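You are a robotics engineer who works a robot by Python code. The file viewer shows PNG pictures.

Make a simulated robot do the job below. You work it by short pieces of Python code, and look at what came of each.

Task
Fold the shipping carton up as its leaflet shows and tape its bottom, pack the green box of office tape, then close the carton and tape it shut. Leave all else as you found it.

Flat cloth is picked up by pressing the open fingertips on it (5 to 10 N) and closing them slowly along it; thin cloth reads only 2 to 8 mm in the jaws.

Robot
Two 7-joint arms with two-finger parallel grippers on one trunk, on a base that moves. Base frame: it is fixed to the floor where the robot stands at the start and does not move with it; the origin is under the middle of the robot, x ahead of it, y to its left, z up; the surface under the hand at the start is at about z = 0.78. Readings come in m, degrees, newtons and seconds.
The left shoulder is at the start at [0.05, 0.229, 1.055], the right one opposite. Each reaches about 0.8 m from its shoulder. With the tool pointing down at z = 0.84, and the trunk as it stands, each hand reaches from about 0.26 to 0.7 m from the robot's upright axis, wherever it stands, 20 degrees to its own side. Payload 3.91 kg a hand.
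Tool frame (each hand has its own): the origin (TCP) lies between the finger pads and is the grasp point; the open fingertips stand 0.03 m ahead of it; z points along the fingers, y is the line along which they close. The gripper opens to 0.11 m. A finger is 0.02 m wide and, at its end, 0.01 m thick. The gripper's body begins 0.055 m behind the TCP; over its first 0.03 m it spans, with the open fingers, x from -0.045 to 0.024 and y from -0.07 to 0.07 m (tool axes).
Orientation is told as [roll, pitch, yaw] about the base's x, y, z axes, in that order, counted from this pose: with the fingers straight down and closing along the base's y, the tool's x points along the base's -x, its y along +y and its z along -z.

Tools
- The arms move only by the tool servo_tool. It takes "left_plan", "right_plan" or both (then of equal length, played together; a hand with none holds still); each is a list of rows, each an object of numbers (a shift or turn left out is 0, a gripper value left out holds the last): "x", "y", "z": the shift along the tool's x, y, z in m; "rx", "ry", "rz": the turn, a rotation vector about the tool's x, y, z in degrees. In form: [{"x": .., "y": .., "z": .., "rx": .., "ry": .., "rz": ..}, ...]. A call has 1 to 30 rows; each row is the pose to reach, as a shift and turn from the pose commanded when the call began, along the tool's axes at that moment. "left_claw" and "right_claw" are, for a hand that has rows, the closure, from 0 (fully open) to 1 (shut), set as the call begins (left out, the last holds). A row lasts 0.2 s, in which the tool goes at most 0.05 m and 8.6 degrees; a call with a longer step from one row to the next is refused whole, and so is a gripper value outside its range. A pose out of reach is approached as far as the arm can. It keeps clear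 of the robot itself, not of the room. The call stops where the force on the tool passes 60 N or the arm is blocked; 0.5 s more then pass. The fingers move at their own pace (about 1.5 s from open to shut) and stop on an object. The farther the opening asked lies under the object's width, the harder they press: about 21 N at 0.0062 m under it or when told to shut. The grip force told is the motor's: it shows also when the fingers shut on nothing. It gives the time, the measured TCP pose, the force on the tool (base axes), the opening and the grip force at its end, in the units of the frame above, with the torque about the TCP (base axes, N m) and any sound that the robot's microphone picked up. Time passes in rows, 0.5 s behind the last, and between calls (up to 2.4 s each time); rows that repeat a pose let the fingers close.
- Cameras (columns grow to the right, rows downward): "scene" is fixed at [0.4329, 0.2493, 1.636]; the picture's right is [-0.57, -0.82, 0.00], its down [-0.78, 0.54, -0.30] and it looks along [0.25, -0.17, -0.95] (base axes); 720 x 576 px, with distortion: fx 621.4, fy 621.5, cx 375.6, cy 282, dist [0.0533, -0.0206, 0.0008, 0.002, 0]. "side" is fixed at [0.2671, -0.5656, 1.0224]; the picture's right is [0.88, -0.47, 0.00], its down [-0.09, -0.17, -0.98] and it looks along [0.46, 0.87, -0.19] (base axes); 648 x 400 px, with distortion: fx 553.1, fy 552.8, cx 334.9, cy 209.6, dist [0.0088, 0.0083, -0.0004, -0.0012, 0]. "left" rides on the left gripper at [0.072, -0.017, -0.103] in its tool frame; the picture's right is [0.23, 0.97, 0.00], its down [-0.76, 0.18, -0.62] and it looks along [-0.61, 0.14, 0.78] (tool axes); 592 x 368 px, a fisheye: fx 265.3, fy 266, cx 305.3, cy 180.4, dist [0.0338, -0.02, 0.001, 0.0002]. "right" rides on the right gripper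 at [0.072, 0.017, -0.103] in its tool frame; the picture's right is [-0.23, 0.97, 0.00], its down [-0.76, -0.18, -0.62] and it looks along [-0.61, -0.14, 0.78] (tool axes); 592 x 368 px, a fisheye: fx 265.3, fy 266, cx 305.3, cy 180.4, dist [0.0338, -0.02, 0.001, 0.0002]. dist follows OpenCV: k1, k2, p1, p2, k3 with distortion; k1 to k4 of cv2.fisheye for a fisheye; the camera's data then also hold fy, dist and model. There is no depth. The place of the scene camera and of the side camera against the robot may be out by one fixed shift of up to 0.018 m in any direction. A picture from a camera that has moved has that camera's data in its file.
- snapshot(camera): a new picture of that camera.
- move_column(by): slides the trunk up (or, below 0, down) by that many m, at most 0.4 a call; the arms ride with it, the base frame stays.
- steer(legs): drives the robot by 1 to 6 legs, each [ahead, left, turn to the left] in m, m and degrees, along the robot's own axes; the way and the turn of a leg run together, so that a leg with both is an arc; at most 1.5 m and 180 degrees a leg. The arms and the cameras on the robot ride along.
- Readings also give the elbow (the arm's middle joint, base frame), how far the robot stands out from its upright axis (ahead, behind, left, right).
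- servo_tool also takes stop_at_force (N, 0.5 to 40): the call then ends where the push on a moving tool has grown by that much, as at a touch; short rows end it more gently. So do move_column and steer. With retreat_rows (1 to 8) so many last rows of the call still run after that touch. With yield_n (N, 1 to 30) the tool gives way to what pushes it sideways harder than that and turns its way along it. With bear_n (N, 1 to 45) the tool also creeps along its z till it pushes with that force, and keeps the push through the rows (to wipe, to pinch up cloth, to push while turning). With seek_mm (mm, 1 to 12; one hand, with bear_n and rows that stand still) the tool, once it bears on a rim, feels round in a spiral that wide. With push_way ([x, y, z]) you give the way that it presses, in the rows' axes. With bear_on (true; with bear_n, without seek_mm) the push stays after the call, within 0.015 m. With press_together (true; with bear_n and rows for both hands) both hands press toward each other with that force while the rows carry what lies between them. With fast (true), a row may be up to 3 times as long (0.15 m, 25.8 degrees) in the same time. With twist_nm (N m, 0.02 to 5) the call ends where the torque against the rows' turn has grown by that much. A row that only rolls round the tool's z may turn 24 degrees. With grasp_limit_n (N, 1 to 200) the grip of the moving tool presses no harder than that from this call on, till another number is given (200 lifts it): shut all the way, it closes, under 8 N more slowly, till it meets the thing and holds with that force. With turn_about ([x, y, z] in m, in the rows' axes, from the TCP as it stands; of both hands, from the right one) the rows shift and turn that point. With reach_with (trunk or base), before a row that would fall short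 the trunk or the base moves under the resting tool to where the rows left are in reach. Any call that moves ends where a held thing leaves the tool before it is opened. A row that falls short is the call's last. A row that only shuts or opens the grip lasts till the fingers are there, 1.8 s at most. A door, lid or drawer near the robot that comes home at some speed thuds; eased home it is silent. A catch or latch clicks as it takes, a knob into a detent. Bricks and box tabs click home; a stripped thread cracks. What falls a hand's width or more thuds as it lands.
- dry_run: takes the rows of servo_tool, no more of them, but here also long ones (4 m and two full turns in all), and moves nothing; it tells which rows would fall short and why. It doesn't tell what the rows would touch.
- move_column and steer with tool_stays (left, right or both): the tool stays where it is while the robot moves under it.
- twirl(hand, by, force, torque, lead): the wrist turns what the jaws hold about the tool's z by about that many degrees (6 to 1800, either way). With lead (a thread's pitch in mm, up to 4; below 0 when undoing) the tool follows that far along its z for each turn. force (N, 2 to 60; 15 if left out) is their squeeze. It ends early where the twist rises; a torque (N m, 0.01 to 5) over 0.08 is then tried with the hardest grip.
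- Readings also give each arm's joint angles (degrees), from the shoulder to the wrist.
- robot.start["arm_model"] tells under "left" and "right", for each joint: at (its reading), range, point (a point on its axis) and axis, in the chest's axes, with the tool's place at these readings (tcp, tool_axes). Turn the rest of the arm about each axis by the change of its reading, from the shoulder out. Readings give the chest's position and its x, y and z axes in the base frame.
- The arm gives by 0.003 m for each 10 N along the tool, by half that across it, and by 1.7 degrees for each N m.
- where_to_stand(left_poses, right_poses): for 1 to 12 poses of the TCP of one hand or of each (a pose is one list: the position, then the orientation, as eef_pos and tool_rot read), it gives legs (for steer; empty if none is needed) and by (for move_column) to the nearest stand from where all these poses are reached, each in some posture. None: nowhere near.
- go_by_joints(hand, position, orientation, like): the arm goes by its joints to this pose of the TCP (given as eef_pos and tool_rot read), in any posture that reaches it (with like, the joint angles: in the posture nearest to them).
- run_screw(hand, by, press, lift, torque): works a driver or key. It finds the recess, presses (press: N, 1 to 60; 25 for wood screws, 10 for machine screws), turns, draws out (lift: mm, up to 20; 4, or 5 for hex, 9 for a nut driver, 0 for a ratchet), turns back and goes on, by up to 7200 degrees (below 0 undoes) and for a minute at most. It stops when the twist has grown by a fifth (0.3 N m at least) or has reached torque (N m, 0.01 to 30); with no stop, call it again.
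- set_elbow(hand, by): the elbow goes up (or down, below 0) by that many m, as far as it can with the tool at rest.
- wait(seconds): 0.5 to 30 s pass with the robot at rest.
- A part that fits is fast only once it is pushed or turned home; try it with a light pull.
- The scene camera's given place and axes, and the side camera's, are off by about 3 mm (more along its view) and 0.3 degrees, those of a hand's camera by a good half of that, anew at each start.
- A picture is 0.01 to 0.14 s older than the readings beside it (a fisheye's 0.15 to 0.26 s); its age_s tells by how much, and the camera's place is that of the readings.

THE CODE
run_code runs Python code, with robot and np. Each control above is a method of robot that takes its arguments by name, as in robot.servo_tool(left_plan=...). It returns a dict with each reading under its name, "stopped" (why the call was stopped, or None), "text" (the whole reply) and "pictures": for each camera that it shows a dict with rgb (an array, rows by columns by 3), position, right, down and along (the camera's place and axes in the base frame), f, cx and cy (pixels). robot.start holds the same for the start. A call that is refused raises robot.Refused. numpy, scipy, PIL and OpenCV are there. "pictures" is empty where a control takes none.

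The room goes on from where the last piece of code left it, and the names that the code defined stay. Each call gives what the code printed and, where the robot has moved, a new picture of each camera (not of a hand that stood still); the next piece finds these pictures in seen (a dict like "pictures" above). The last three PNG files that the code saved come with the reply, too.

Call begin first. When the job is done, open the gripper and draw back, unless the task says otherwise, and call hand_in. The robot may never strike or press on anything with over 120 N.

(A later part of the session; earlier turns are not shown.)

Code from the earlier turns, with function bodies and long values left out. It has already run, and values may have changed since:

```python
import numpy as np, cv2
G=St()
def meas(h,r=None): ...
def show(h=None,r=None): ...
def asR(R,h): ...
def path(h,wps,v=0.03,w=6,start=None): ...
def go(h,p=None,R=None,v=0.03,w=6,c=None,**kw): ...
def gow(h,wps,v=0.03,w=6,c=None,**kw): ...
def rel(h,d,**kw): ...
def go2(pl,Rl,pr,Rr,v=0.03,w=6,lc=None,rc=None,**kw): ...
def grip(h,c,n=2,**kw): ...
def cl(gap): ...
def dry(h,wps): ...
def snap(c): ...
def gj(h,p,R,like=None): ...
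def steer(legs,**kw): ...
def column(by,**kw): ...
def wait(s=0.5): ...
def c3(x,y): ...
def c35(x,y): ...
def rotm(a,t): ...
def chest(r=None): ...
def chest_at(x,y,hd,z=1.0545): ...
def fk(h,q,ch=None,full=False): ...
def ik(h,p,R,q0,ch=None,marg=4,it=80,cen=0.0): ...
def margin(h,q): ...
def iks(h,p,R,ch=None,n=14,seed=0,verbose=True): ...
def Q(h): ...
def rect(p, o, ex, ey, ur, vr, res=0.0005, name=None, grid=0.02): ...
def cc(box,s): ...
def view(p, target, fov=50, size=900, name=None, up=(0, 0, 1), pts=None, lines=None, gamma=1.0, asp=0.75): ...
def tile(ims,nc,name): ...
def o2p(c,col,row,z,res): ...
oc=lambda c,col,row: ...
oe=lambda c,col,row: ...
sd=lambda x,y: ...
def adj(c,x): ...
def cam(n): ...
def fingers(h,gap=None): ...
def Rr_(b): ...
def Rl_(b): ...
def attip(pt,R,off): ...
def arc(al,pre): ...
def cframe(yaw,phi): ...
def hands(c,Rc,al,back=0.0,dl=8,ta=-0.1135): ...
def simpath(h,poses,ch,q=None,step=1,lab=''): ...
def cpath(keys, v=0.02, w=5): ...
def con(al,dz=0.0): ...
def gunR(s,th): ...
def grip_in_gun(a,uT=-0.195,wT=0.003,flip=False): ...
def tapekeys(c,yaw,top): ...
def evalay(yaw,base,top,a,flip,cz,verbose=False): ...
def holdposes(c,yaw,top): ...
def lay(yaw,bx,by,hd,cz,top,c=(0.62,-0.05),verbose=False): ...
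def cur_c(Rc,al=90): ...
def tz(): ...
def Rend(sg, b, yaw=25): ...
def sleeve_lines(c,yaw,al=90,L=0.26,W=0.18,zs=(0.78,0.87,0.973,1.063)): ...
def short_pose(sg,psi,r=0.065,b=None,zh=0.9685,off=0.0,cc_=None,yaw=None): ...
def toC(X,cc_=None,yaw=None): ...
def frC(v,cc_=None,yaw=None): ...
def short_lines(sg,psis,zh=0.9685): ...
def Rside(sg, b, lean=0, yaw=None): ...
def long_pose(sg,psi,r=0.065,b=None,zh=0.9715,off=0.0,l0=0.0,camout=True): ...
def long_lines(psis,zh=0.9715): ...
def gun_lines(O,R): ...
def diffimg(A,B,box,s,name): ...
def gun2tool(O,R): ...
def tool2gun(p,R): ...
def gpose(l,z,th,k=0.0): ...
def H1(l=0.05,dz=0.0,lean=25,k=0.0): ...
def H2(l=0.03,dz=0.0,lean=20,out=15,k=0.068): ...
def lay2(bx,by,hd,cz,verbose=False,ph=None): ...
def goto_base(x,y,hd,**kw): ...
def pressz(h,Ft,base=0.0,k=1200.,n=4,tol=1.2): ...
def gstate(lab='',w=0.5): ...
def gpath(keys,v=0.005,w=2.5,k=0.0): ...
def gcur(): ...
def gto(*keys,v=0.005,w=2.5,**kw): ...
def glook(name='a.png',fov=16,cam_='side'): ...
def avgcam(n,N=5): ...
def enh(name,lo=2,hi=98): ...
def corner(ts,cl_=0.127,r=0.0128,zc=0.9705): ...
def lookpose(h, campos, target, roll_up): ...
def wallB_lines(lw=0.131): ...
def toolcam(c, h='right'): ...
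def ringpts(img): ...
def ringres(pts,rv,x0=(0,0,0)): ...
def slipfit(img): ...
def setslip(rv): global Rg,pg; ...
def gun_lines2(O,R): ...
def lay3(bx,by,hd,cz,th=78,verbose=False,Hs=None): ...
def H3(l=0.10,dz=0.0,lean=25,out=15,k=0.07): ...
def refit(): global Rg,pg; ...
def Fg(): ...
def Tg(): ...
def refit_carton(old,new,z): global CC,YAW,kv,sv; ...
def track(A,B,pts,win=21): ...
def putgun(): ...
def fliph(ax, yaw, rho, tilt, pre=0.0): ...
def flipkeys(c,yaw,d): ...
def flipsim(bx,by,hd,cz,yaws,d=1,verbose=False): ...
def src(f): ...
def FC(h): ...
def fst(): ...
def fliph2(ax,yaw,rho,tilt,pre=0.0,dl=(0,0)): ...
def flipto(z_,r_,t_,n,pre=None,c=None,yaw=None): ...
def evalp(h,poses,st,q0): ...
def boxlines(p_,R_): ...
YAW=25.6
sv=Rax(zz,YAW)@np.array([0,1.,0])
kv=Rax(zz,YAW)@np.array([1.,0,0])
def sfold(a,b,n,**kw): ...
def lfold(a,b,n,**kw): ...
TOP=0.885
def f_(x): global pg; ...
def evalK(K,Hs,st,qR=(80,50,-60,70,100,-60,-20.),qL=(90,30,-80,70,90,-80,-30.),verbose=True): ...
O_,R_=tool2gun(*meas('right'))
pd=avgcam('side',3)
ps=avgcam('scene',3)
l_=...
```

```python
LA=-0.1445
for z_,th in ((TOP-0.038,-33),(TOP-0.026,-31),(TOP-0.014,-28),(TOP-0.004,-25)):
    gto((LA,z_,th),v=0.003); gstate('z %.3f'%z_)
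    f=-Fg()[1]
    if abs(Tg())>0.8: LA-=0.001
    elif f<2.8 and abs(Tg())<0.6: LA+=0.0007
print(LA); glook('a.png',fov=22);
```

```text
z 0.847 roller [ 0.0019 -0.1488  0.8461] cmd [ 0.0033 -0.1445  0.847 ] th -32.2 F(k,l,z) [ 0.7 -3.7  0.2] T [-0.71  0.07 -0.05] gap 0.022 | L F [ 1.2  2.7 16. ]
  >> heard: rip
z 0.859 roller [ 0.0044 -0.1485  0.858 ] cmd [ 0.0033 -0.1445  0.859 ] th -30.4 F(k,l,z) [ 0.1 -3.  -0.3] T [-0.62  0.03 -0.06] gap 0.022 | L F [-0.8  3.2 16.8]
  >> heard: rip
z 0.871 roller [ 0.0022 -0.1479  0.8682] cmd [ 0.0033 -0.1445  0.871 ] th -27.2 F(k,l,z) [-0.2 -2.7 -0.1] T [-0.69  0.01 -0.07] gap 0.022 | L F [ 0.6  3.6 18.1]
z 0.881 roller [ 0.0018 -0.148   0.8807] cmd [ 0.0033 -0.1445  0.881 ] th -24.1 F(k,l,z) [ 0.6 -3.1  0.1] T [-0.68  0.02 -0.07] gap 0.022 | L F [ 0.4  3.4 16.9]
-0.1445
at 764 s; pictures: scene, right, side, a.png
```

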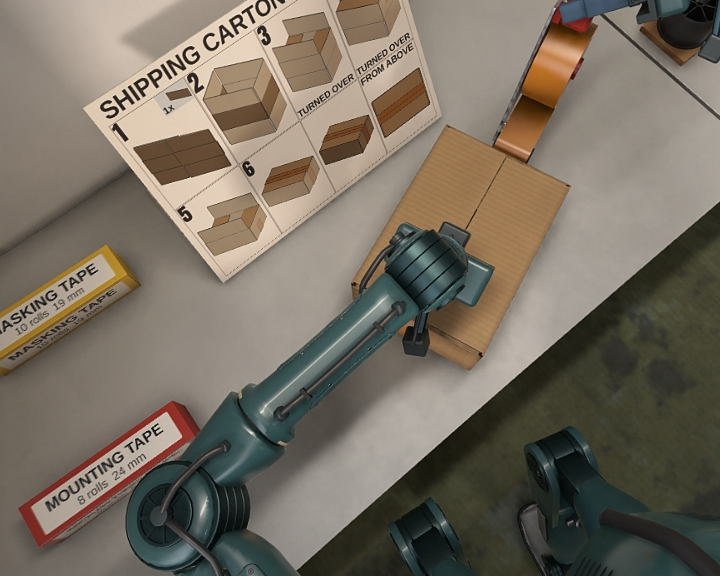

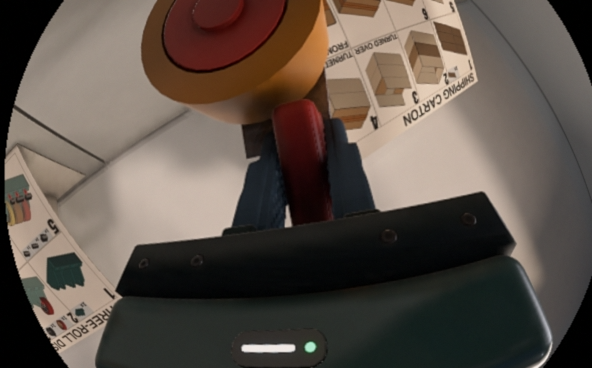

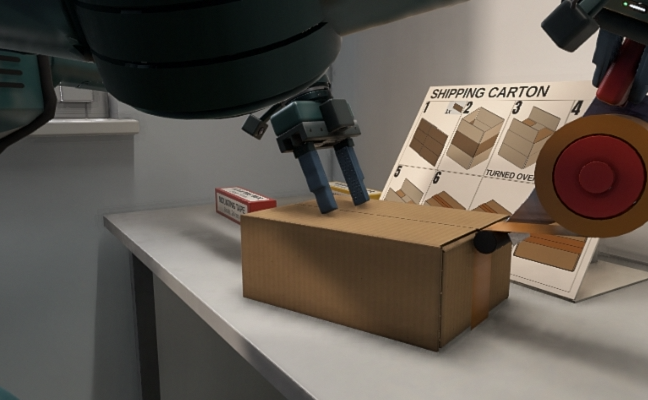

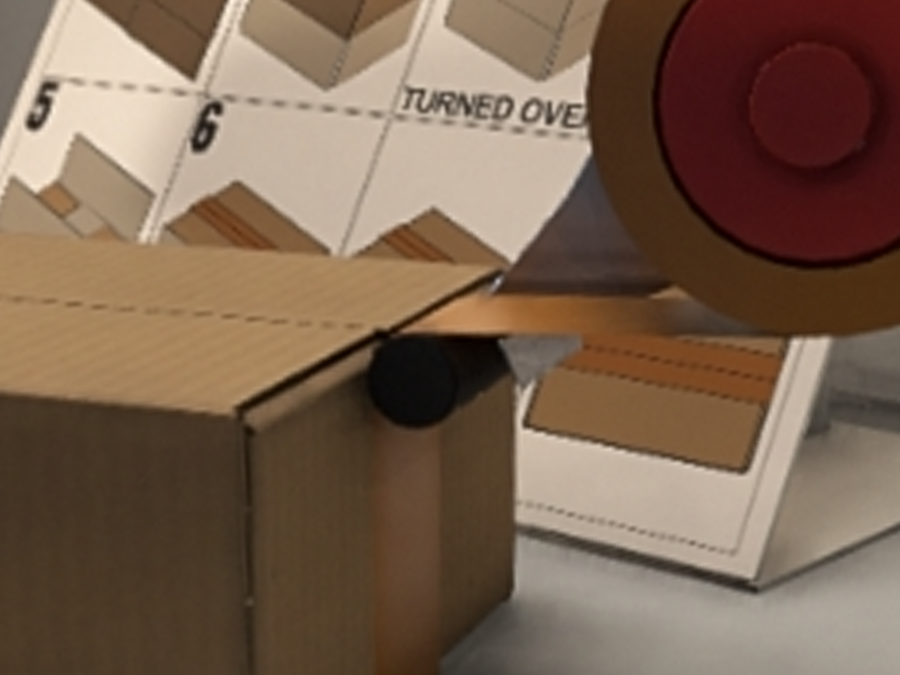

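```python
for ph,th in ((22,-22),(45,-18),(68,-14),(90,-10)):
    t=np.radians(ph); gto((-0.1322-0.0125*np.cos(t),TOP-0.003+0.0132*np.sin(t),th),v=0.002); gstate('ph %d'%ph)
    if abs(Tg())>0.88: print('high torque'); break
else:
    gto((-0.122,TOP+0.010,-7),v=0.003); gstate()
glook('a.png',fov=22);
```

```text
ph 22 roller [ 0.003  -0.1458  0.889 ] cmd [ 0.0033 -0.1438  0.8869] th -22.0 F(k,l,z) [ 0.  -3.2  3.2] T [-0.23  0.02 -0.04] gap 0.022 | L F [-0.5  1.1 15.9]
  >> heard: rip
ph 45 roller [ 0.0014 -0.1411  0.8925] cmd [ 0.0033 -0.141   0.8913] th -18.0 F(k,l,z) [ 0.1 -1.5  1.6] T [-0.26  0.02 -0.03] gap 0.022 | L F [-0.2  2.1 16.2]
ph 68 roller [ 0.0024 -0.1346  0.896 ] cmd [ 0.0033 -0.1369  0.8942] th -14.5 F(k,l,z) [-0.2 -0.6  3.6] T [ 0.05 -0.07 -0.02] gap 0.0218 | L F [ 0.7  2.3 15.5]
ph 90 roller [ 0.0028 -0.1312  0.8975] cmd [ 0.0033 -0.1322  0.8952] th -10.2 F(k,l,z) [0.7 0.  1.2] T [0.04 0.01 0.01] gap 0.0218 | L F [ 0.6  3.5 16.7]
 roller [ 0.0025 -0.1201  0.8979] cmd [ 0.0033 -0.122   0.895 ] th -7.4 F(k,l,z) [ 0.9 -0.6  5.5] T [ 0.23 -0.01  0.04] gap 0.0218 | L F [ 1.   1.5 16.4]
at 772 s; pictures: scene, right, side, a.png
```

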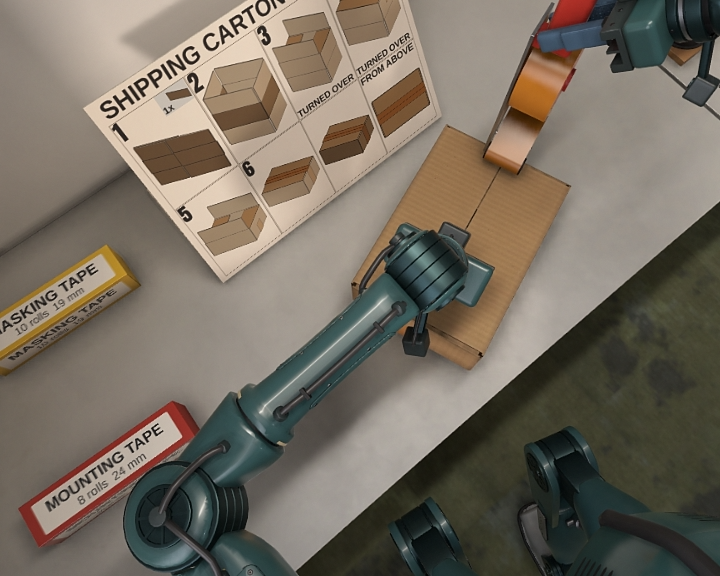

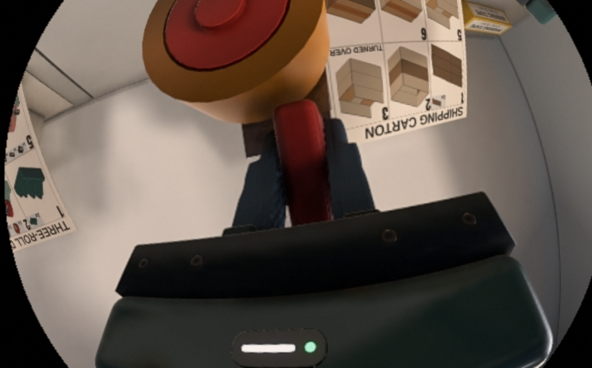

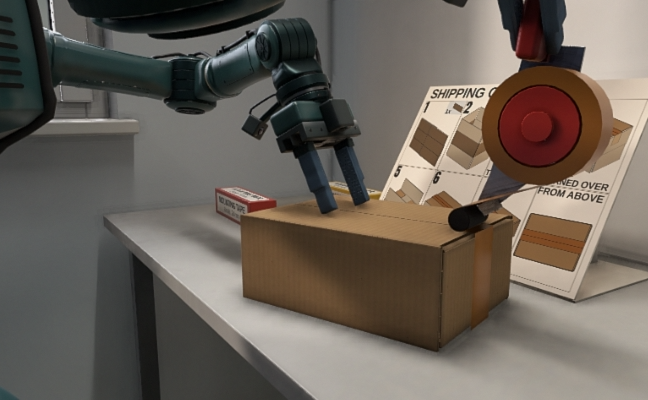

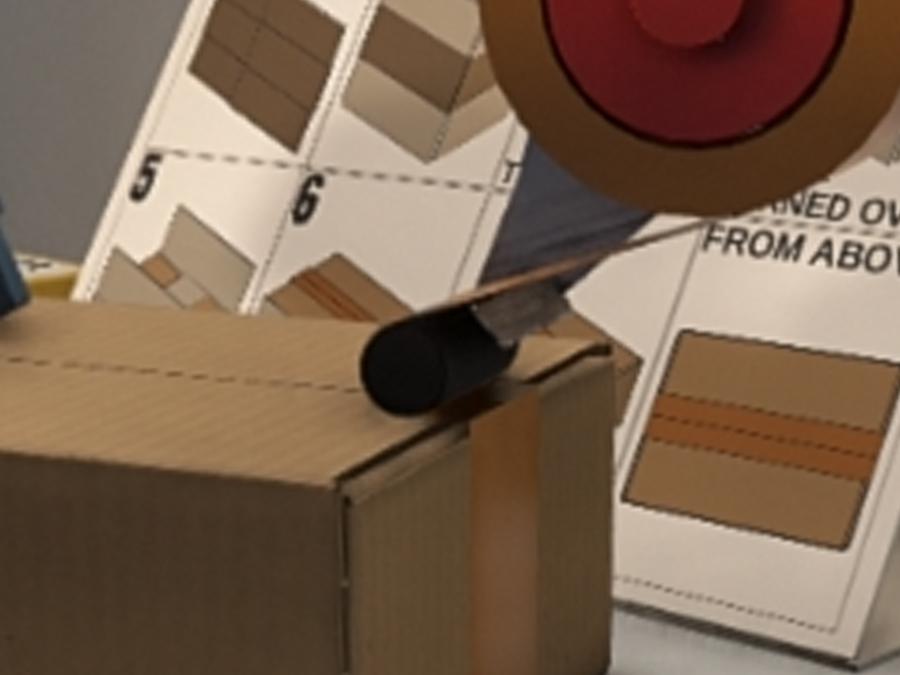

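```python
ZT=TOP+0.0085
for l_,th in ((-0.105,-4),(-0.085,-2),(-0.06,0),(-0.037,0),(-0.015,0)):
    gto((l_,ZT,th),v=0.004); gstate()
    f=Fg()[2]
    if f<6: ZT-=0.001
    elif f>11: ZT+=0.001
print(ZT); glook('a.png',fov=22)
ps=avgcam('scene',3); rect(ps,frC([0,0,TOP]),-sv,kv,(-0.16,0.18),(-0.12,0.12),res=0.0004,name='b.png',grid=0.02);
```

```text
>> heard: rip
 roller [ 0.0025 -0.1041  0.8973] cmd [ 0.0033 -0.105   0.8935] th -4.5 F(k,l,z) [-0.2 -0.4  8.2] T [ 0.23 -0.02 -0.04] gap 0.0218 | L F [-0.7  2.  15. ]
  >> heard: rip
 roller [ 0.0035 -0.0829  0.8971] cmd [ 0.0033 -0.085   0.8935] th -2.5 F(k,l,z) [-1.1 -0.8 11.4] T [0.22 0.06 0.01] gap 0.0218 | L F [ 0.2  0.8 15.8]
  >> heard: rip
 roller [ 0.0026 -0.06    0.8975] cmd [ 0.0033 -0.06    0.8945] th -0.3 F(k,l,z) [0.7 0.3 5.4] T [ 0.17 -0.04  0.02] gap 0.0218 | L F [ 1.   2.4 15.8]
  >> heard: rip
 roller [ 0.002  -0.0358  0.8977] cmd [ 0.0033 -0.037   0.8935] th -0.3 F(k,l,z) [-0.  -0.1  4.1] T [0.17 0.03 0.  ] gap 0.0218 | L F [-0.   2.2 15. ]
  >> heard: rip
 roller [ 0.0035 -0.0139  0.8963] cmd [ 0.0033 -0.015   0.8925] th -0.3 F(k,l,z) [-0.3 -2.1 10. ] T [0.14 0.02 0.02] gap 0.0218 | L F [-0.5  1.6 14.9]
0.8925
at 782 s; pictures: scene, right, side, a.png, b.png
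```

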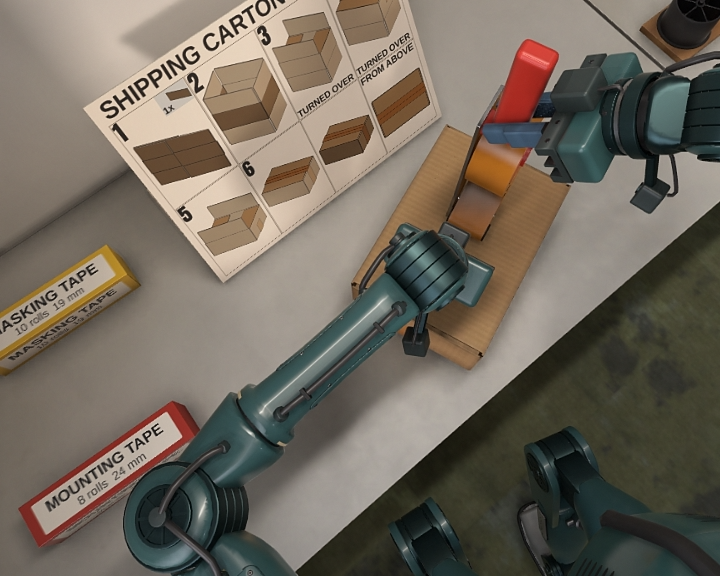

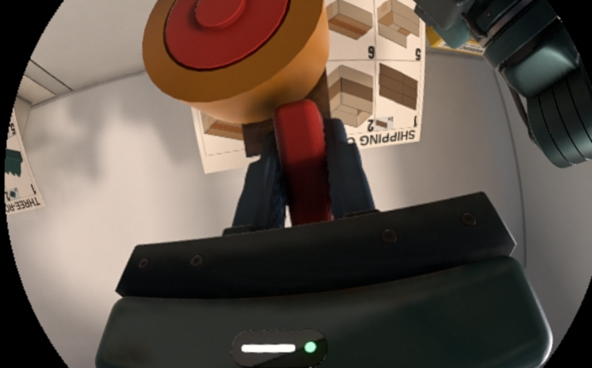

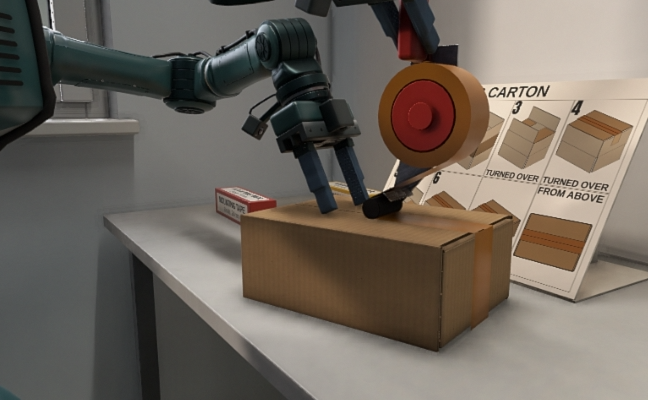

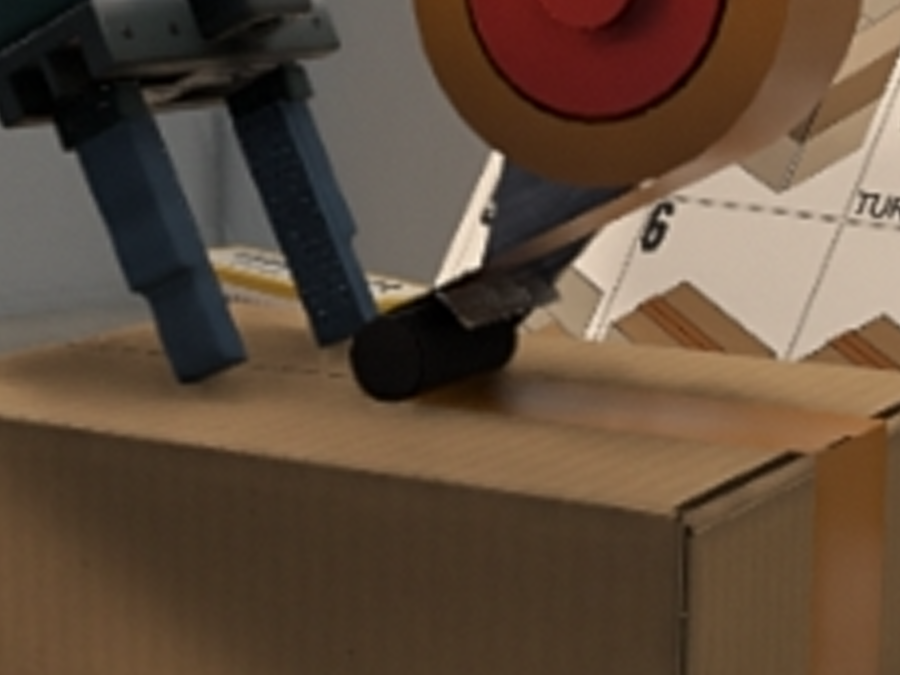

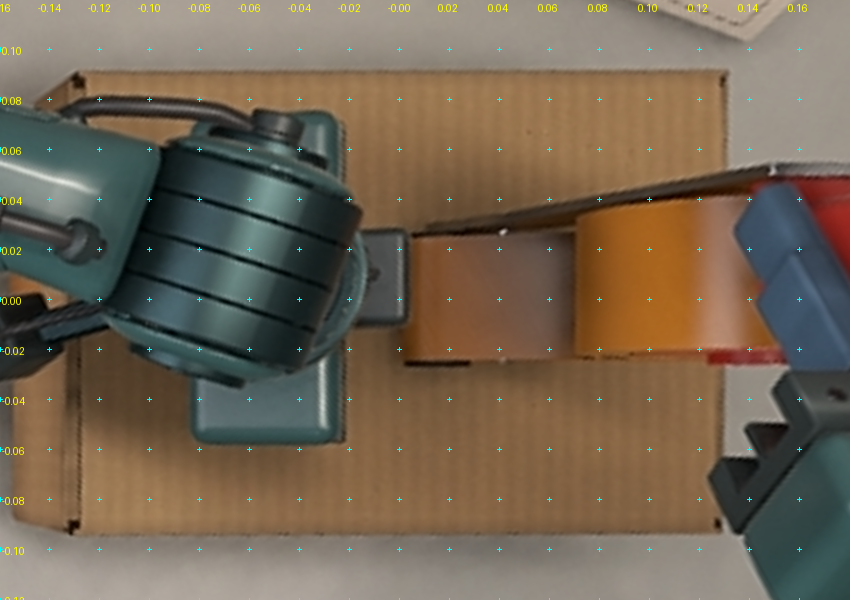

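```python
PS_a=avgcam('scene',3)
go('left',*H1(0.05,0.006),v=0.003,quiet=True); gstate()
gow('left',[H1(0.09,0.05),(frC([0.04,0.17,1.0]),Rend(1,22,YAW-40)),H3(dz=0.04)],v=0.02,w=5,quiet=True); grip('left',0.0,quiet=True)
gto((-0.015,TOP+0.0112,0),v=0.002); gstate()
goto_base(0.017,0.296,-14,tool_stays='both'); gstate()
column(1.0-G.last['chest position'][2],tool_stays='both'); gstate(); show()
print(G.last['left_elbow'],G.last['right_elbow'])
ps=avgcam('scene',3); rect(ps,frC([0,0,TOP]),-sv,kv,(-0.16,0.18),(-0.12,0.12),res=0.0004,name='b.png',grid=0.02); glook('a.png',fov=22);
```

```text
roller [ 0.0032 -0.0142  0.897 ] cmd [ 0.0033 -0.015   0.8925] th -0.6 F(k,l,z) [-0.4 -0.6 10.9] T [0.29 0.09 0.04] gap 0.0218 | L F [0.7 0.1 0. ]
 roller [ 0.0032 -0.0134  0.8963] cmd [ 0.0033 -0.015   0.8962] th -0.4 F(k,l,z) [1.  0.1 4.7] T [ 0.2  -0.11 -0.03] gap 0.0218 | L F [-0.3 -0.4  1. ]
None [0.0254, 0.2969, -13.7] [0.026, 0.2959, 1.096]
 roller [ 0.0012 -0.015   0.8975] cmd [ 0.0017 -0.0149  0.8975] th -0.6 F(k,l,z) [-0.6 -0.5  1.2] T [0.13 0.05 0.  ] gap 0.0218 | L F [-0.7 -0.3  0.6]
None [0.0258, 0.2958, 1.003]
 roller [ 0.0017 -0.0151  0.8976] cmd [ 0.0018 -0.0151  0.8976] th -0.5 F(k,l,z) [0.6 0.1 0.8] T [0.07 0.05 0.  ] gap 0.0218 | L F [ 0.3 -0.1  0.3]
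L p [0.6088, 0.1486, 0.9341] rpy [24.4, -15.2, -154.6] F [0.3, 0.0, 0.3] T [0.01, 0.01, -0.04] gap 0.1093 gf 0.0 J [89.2, 8.8, -64.9, 52.8, 91.3, -86.6, -93.9]
R p [0.6294, -0.0712, 1.0929] rpy [0.8, -50.0, 25.5] F [0.5, 0.4, -3.3] T [0.04, 0.08, 0.0] gap 0.0218 gf 21.1 J [99.7, 32.1, -61.0, 54.5, 91.4, -74.7, -16.6]
[0.4344, 0.462, 1.0054] [0.2409, -0.1464, 1.0615]
at 799 s; pictures: scene, right, left, side, b.png, a.png
```

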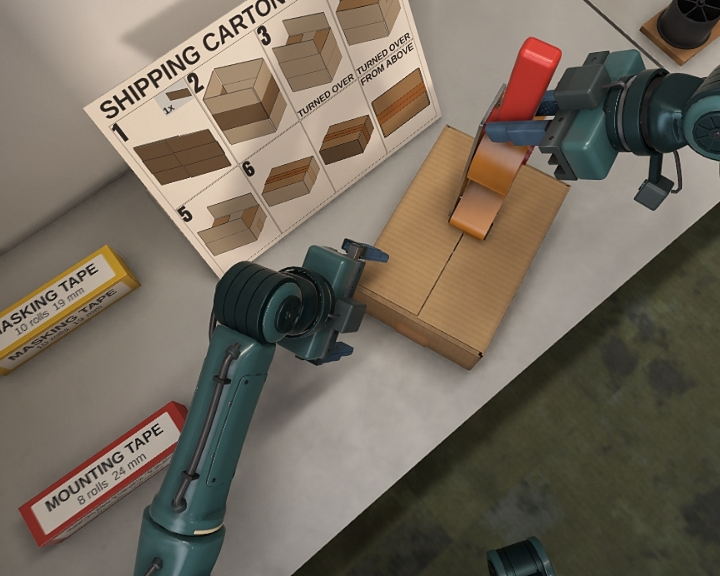

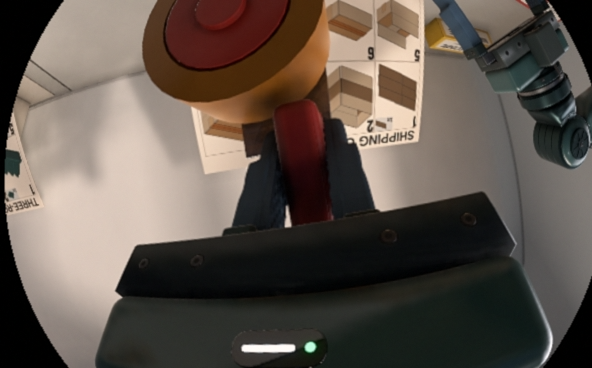

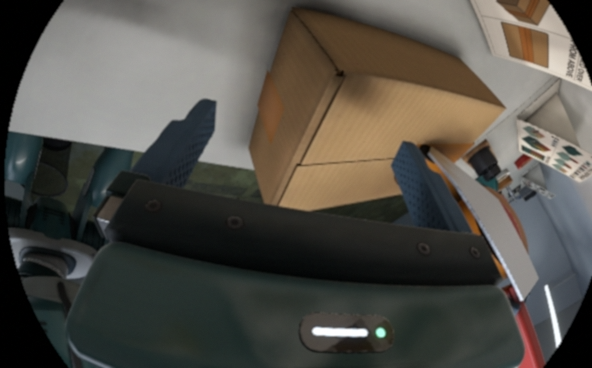

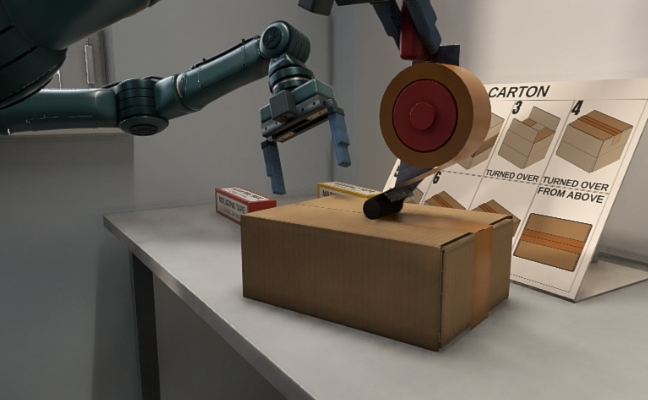

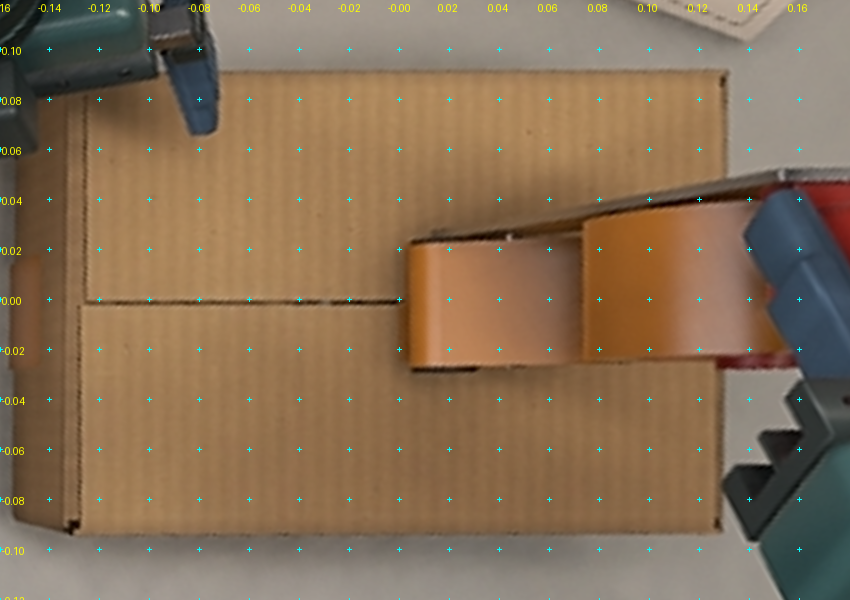

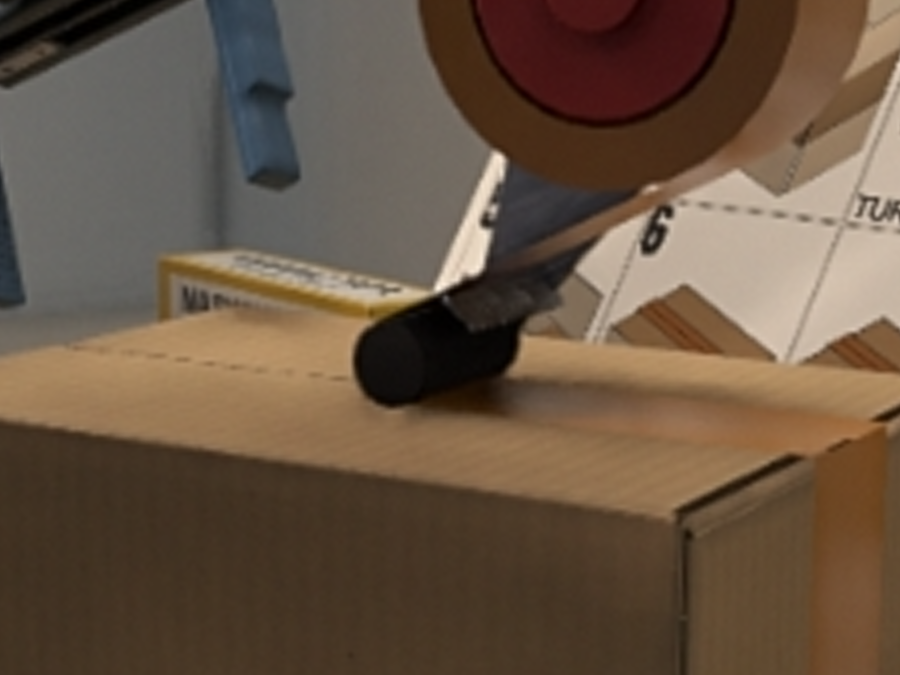

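```python
GK=0.0036
go('left',*H3(dz=0.004),v=0.008,quiet=True); wait(0.5); print(FC('left'))
go('left',*H3(dz=-0.002),v=0.002,quiet=True); wait(0.5); print(FC('left'))
pressz('left',15,k=1500); print(FC('left'))
ZT=TOP+0.0075
gto((-0.013,ZT,0),v=0.002); gstate()
for l_,th in ((0.01,4),(0.035,10),(0.06,16),(0.08,22),(0.10,27),(0.118,32)):
    gto((l_,ZT,th),v=0.004,w=1.5); gstate()
    f=Fg()[2]
    if abs(Tg())>0.8 or f>11: ZT+=0.001
    elif f<5.5: ZT-=0.001
print(ZT); glook('a.png',fov=22);
```

```text
[ 0.4 -0.2 -0.4]
[-0.4  0.8  3.5]
[-0.7  2.4 14.5]
 roller [ 0.0014 -0.013   0.8974] cmd [ 0.0036 -0.013   0.8925] th -0.0 F(k,l,z) [ 0.5 -1.1  7.6] T [0.18 0.05 0.02] gap 0.0218 | L F [-0.6  0.9 14.4]
  >> heard: rip
 roller [0.0033 0.01   0.8969] cmd [0.0036 0.01   0.8925] th 4.2 F(k,l,z) [-0.4 -1.   9.2] T [ 0.07  0.02 -0.01] gap 0.0218 | L F [-0.5  0.9 13.8]
  >> heard: rip
 roller [0.0026 0.0341 0.8979] cmd [0.0036 0.035  0.8925] th 10.3 F(k,l,z) [ 0.3 -1.   9.4] T [-0.11 -0.    0.02] gap 0.0218 | L F [-0.4 -0.2 13. ]
  >> heard: rip
 roller [0.0022 0.059  0.8976] cmd [0.0036 0.06   0.8925] th 16.6 F(k,l,z) [ 0.1 -0.4  8. ] T [-0.15  0.12 -0.02] gap 0.0218 | L F [-0.6  0.1 13. ]
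  >> heard: rip
 roller [0.0018 0.0762 0.8979] cmd [0.0036 0.08   0.8925] th 23.0 F(k,l,z) [-0.1 -0.9  9.5] T [-0.45  0.03  0.01] gap 0.0218 | L F [-0.1  0.9 13.2]
  >> heard: rip
 roller [0.0043 0.0962 0.899 ] cmd [0.0036 0.1    0.8925] th 28.1 F(k,l,z) [ 0.1 -0.8  7.4] T [-0.41 -0.   -0.03] gap 0.0218 | L F [-0.1  0.6 13.9]
  >> heard: rip
 roller [0.0012 0.1143 0.8971] cmd [0.0036 0.118  0.8925] th 33.2 F(k,l,z) [-0.1 -0.   6.4] T [-0.5   0.04 -0.03] gap 0.0218 | L F [-0.2  1.2 14.2]
0.8925
at 820 s; pictures: scene, right, left, side, a.png
```

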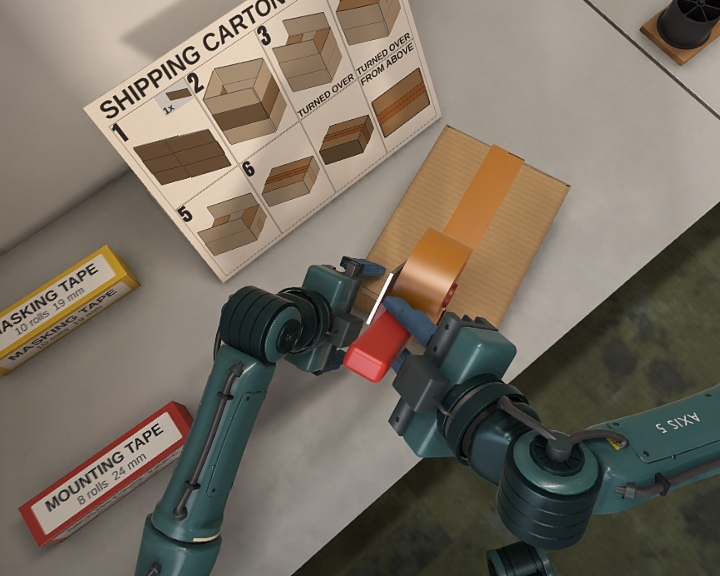

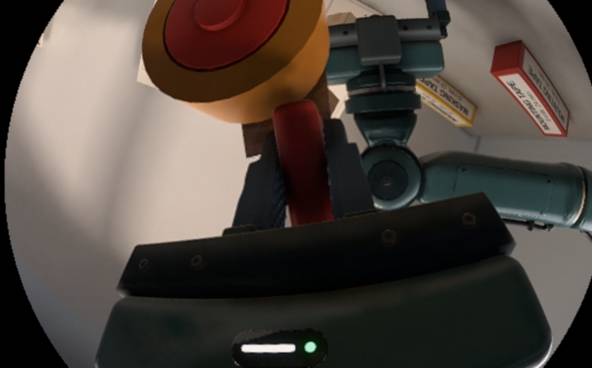

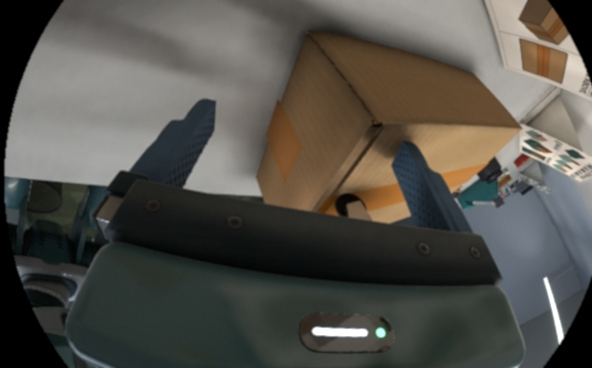

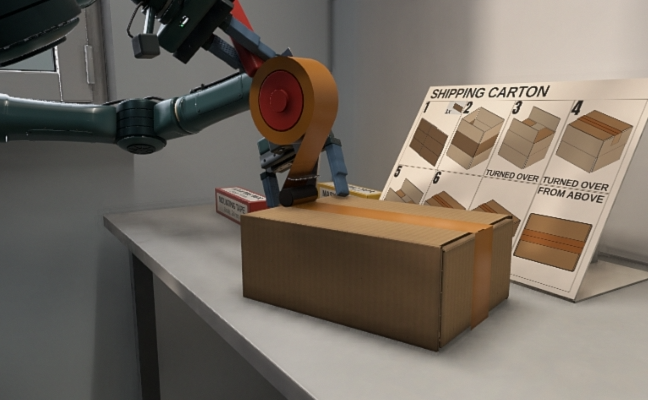

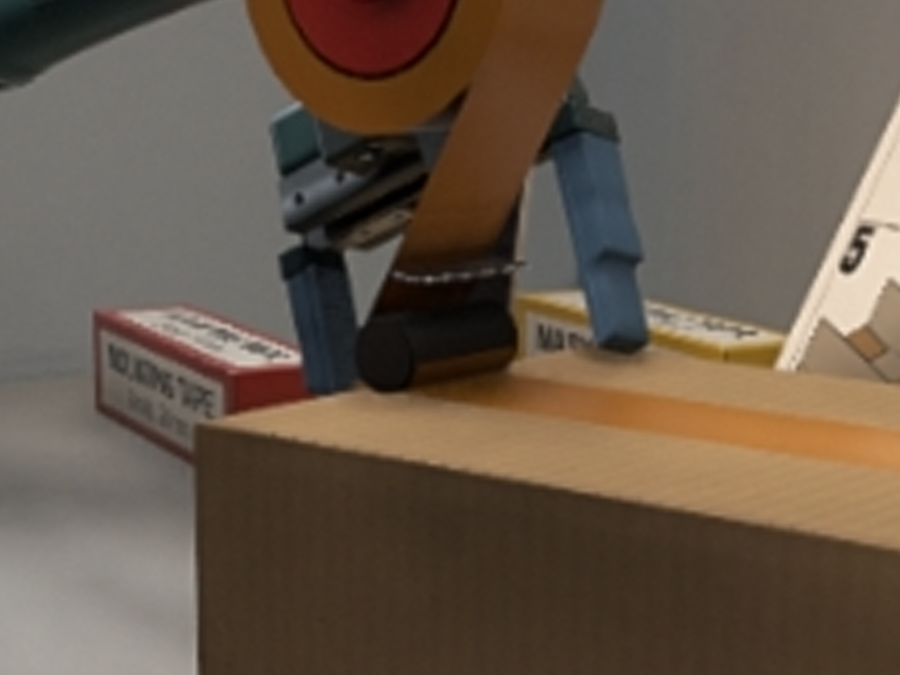

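```python
for (l_,z_),ph,th in (((0.128,0.898),0,38),((0.1335,0.897),22,46),((0.1395,0.8935),45,57),((0.145,0.8865),68,68),((0.1475,0.880),90,78)):
    t=np.radians(ph); d_=0.004 if ph<30 else 0.003
    gto((l_-d_*np.sin(t),z_-d_*np.cos(t),th),v=0.002,w=1.5); gstate('ph %d'%ph)
    if abs(Tg())>0.85 or np.linalg.norm(Fg())>9: print('stop'); break
show('right'); print(G.last['right_elbow'])
glook('a.png',fov=22); glook('b.png',fov=50,cam_='left');
```

```text
ph 0 roller [0.0041 0.1261 0.8971] cmd [0.0036 0.128  0.894 ] th 39.1 F(k,l,z) [ 0.4 -0.6  7.5] T [-0.55  0.03  0.05] gap 0.022 | L F [-1.1  0.4 13.1]
ph 22 roller [0.0014 0.1343 0.891 ] cmd [0.0036 0.132  0.8933] th 45.5 F(k,l,z) [0.9 4.4 4.9] T [ 0.48  0.01 -0.01] gap 0.0219 | L F [-0.6  0.9 13.2]
ph 45 roller [0.0024 0.1398 0.8896] cmd [0.0036 0.1374 0.8914] th 56.5 F(k,l,z) [-0.3  2.1  1.6] T [ 0.28  0.05 -0.05] gap 0.0219 | L F [-0.4  1.3 13.6]
ph 68 roller [0.0038 0.1424 0.8835] cmd [0.0036 0.1422 0.8854] th 67.3 F(k,l,z) [0.5 2.9 0.8] T [ 0.46  0.02 -0.02] gap 0.0219 | L F [-0.8  0.6 13.8]
ph 90 roller [0.0027 0.145  0.8785] cmd [0.0036 0.1445 0.88  ] th 77.6 F(k,l,z) [0.7 0.5 0.5] T [0.36 0.05 0.  ] gap 0.0219 | L F [ 0.   1.9 13.7]
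R p [0.4677, 0.2697, 0.9508] rpy [-82.0, -9.5, 74.7] F [0.4, 0.7, -3.6] T [0.3, 0.2, 0.0] gap 0.0219 gf 21.4 J [108.8, -5.5, -106.6, 113.4, 28.7, -108.2, 37.6]
[0.3149, 0.037, 1.0939]
at 831 s; pictures: scene, right, side, a.png, b.png
```

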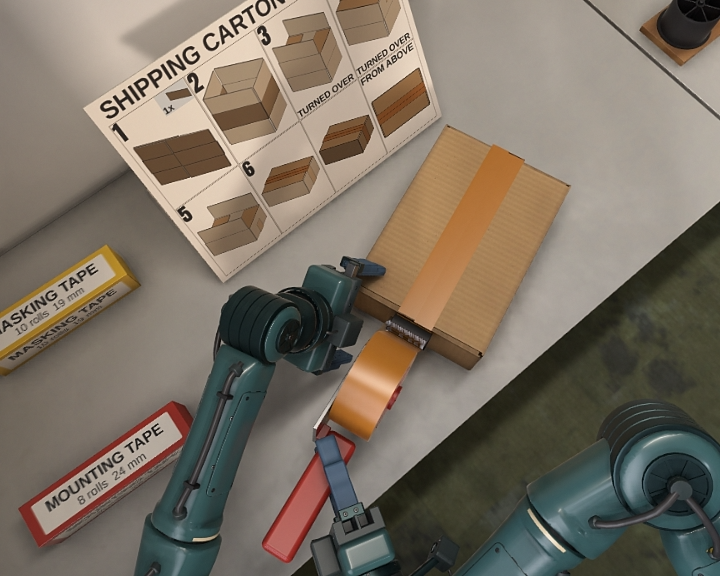

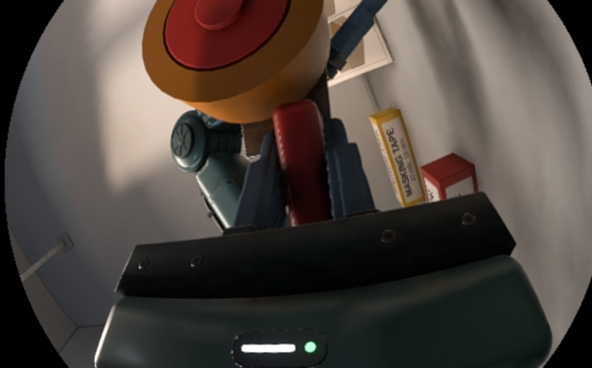

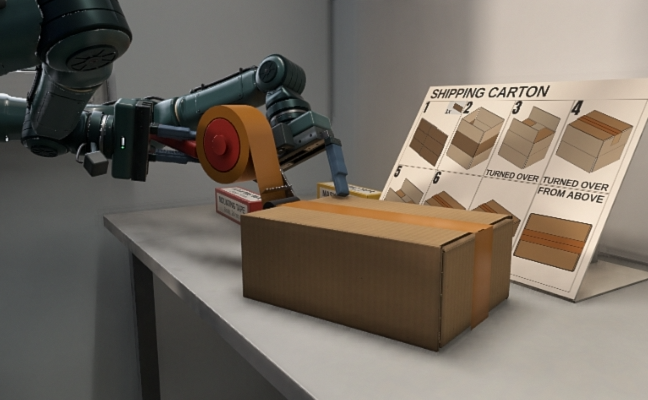

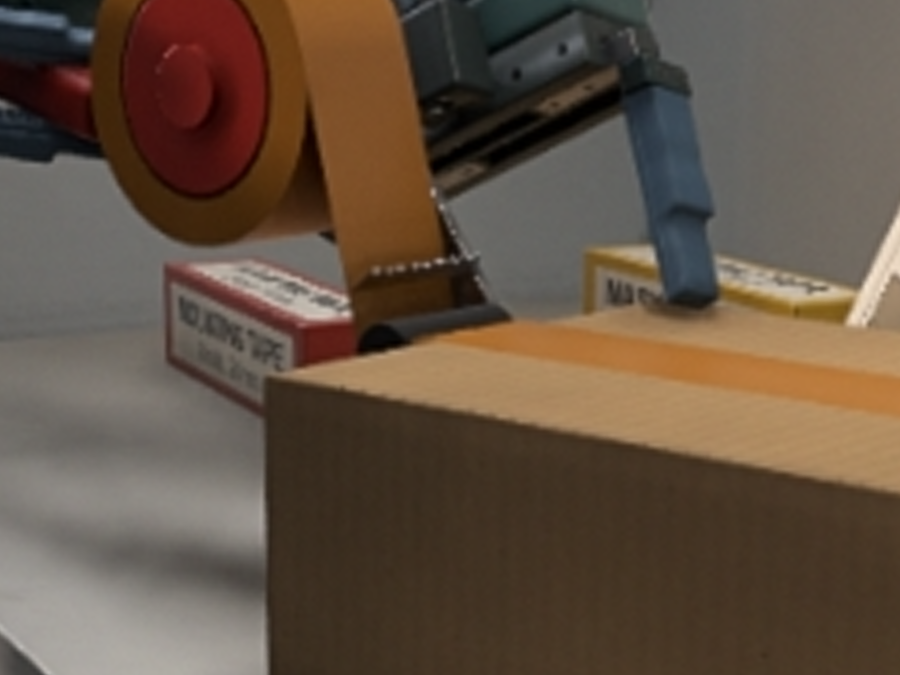

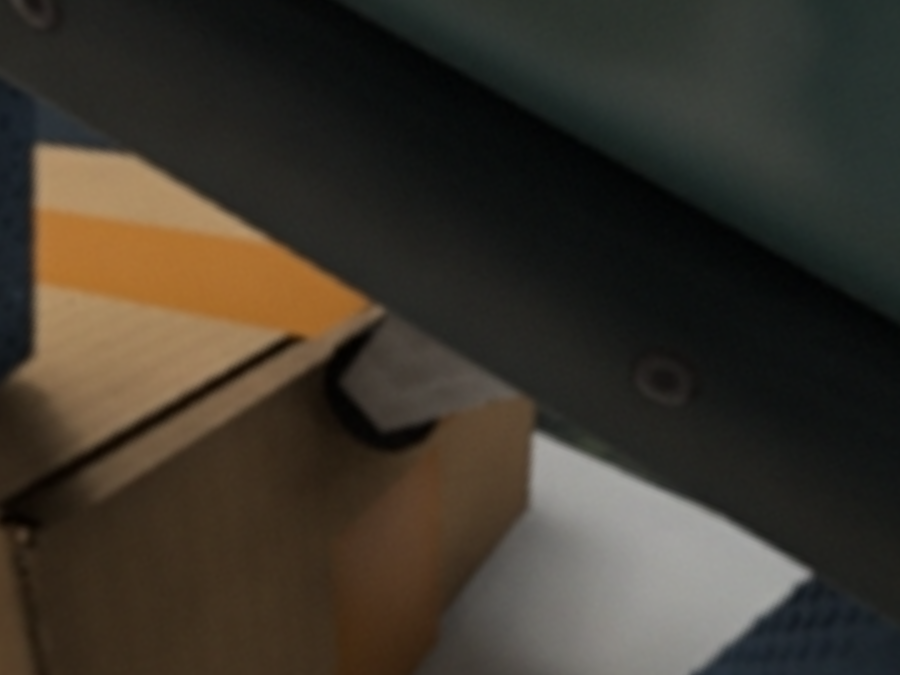

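```python
LB=0.1445
def pressB(z_,th=78,lo=3.0,hi=4.8,n=5):
    global LB
    for i in range(n):
        f=Fg()[1]
        if lo<=f<=hi: break
        LB+=-float(np.clip((3.8-f)/2500,-0.0012,0.0012))
        gto((LB,z_,th),v=0.001); gstate('LB %.4f'%LB)
gto((LB,TOP-0.008,78),v=0.002); gstate(); pressB(TOP-0.008)
for z_ in (TOP-0.018,TOP-0.028):
    gto((LB,z_,78),v=0.002); gstate('z %.3f'%z_); pressB(z_,n=3)
glook('b.png',fov=50,cam_='left');
```

```text
roller [0.0023 0.1437 0.8783] cmd [0.0036 0.1445 0.877 ] th 78.5 F(k,l,z) [ 0.  -0.1  0.1] T [ 0.32  0.01 -0.02] gap 0.0219 | L F [-0.9  0.7 14.4]
LB 0.1433 roller [0.0025 0.1425 0.8777] cmd [0.0036 0.1433 0.877 ] th 78.0 F(k,l,z) [-0.4  2.2 -0.2] T [ 0.44 -0.   -0.02] gap 0.0219 | L F [-1.2  0.9 14. ]
LB 0.1427 roller [0.0027 0.1424 0.8775] cmd [0.0036 0.1427 0.877 ] th 78.0 F(k,l,z) [-0.8  2.   1.3] T [ 0.5   0.04 -0.03] gap 0.0219 | L F [-0.8 -0.1 14.6]
  >> heard: rip
LB 0.1420 roller [0.0032 0.1423 0.8768] cmd [0.0036 0.142  0.877 ] th 77.8 F(k,l,z) [-0.7  4.9  0.1] T [ 0.59  0.01 -0.01] gap 0.0219 | L F [-0.2 -0.1 13.9]
LB 0.1424 roller [0.0027 0.1422 0.8773] cmd [0.0036 0.1424 0.877 ] th 77.8 F(k,l,z) [-0.5  3.2 -0.7] T [ 0.59  0.05 -0.05] gap 0.0219 | L F [-0.8  1.5 14.1]
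z 0.867 roller [0.0031 0.1437 0.8674] cmd [0.0036 0.1424 0.867 ] th 78.1 F(k,l,z) [-0.6  3.8 -0.2] T [ 0.53 -0.02  0.05] gap 0.0219 | L F [-1.4  0.8 14.7]
z 0.857 roller [0.0028 0.1432 0.8567] cmd [0.0036 0.1424 0.857 ] th 78.2 F(k,l,z) [-0.3  2.8  0.2] T [ 0.47  0.05 -0.02] gap 0.0219 | L F [-0.5  0.7 14.6]
LB 0.1420 roller [0.0024 0.1432 0.8562] cmd [0.0036 0.142  0.857 ] th 78.1 F(k,l,z) [-0.3  2.7 -0.4] T [0.51 0.02 0.02] gap 0.0219 | L F [-0.6  0.7 14.1]
  >> heard: rip
LB 0.1415 roller [0.0023 0.1433 0.8551] cmd [0.0036 0.1415 0.857 ] th 77.8 F(k,l,z) [0.  5.4 1.9] T [ 0.56 -0.01  0.01] gap 0.0219 | L F [-1.3  0.2 13.3]
LB 0.1422 roller [0.0021 0.1438 0.8561] cmd [0.0036 0.1422 0.857 ] th 78.1 F(k,l,z) [-0.3  2.   0.3] T [0.52 0.02 0.  ] gap 0.0219 | L F [-0.1  0.6 14.3]
at 843 s; pictures: scene, right, side, b.png
```

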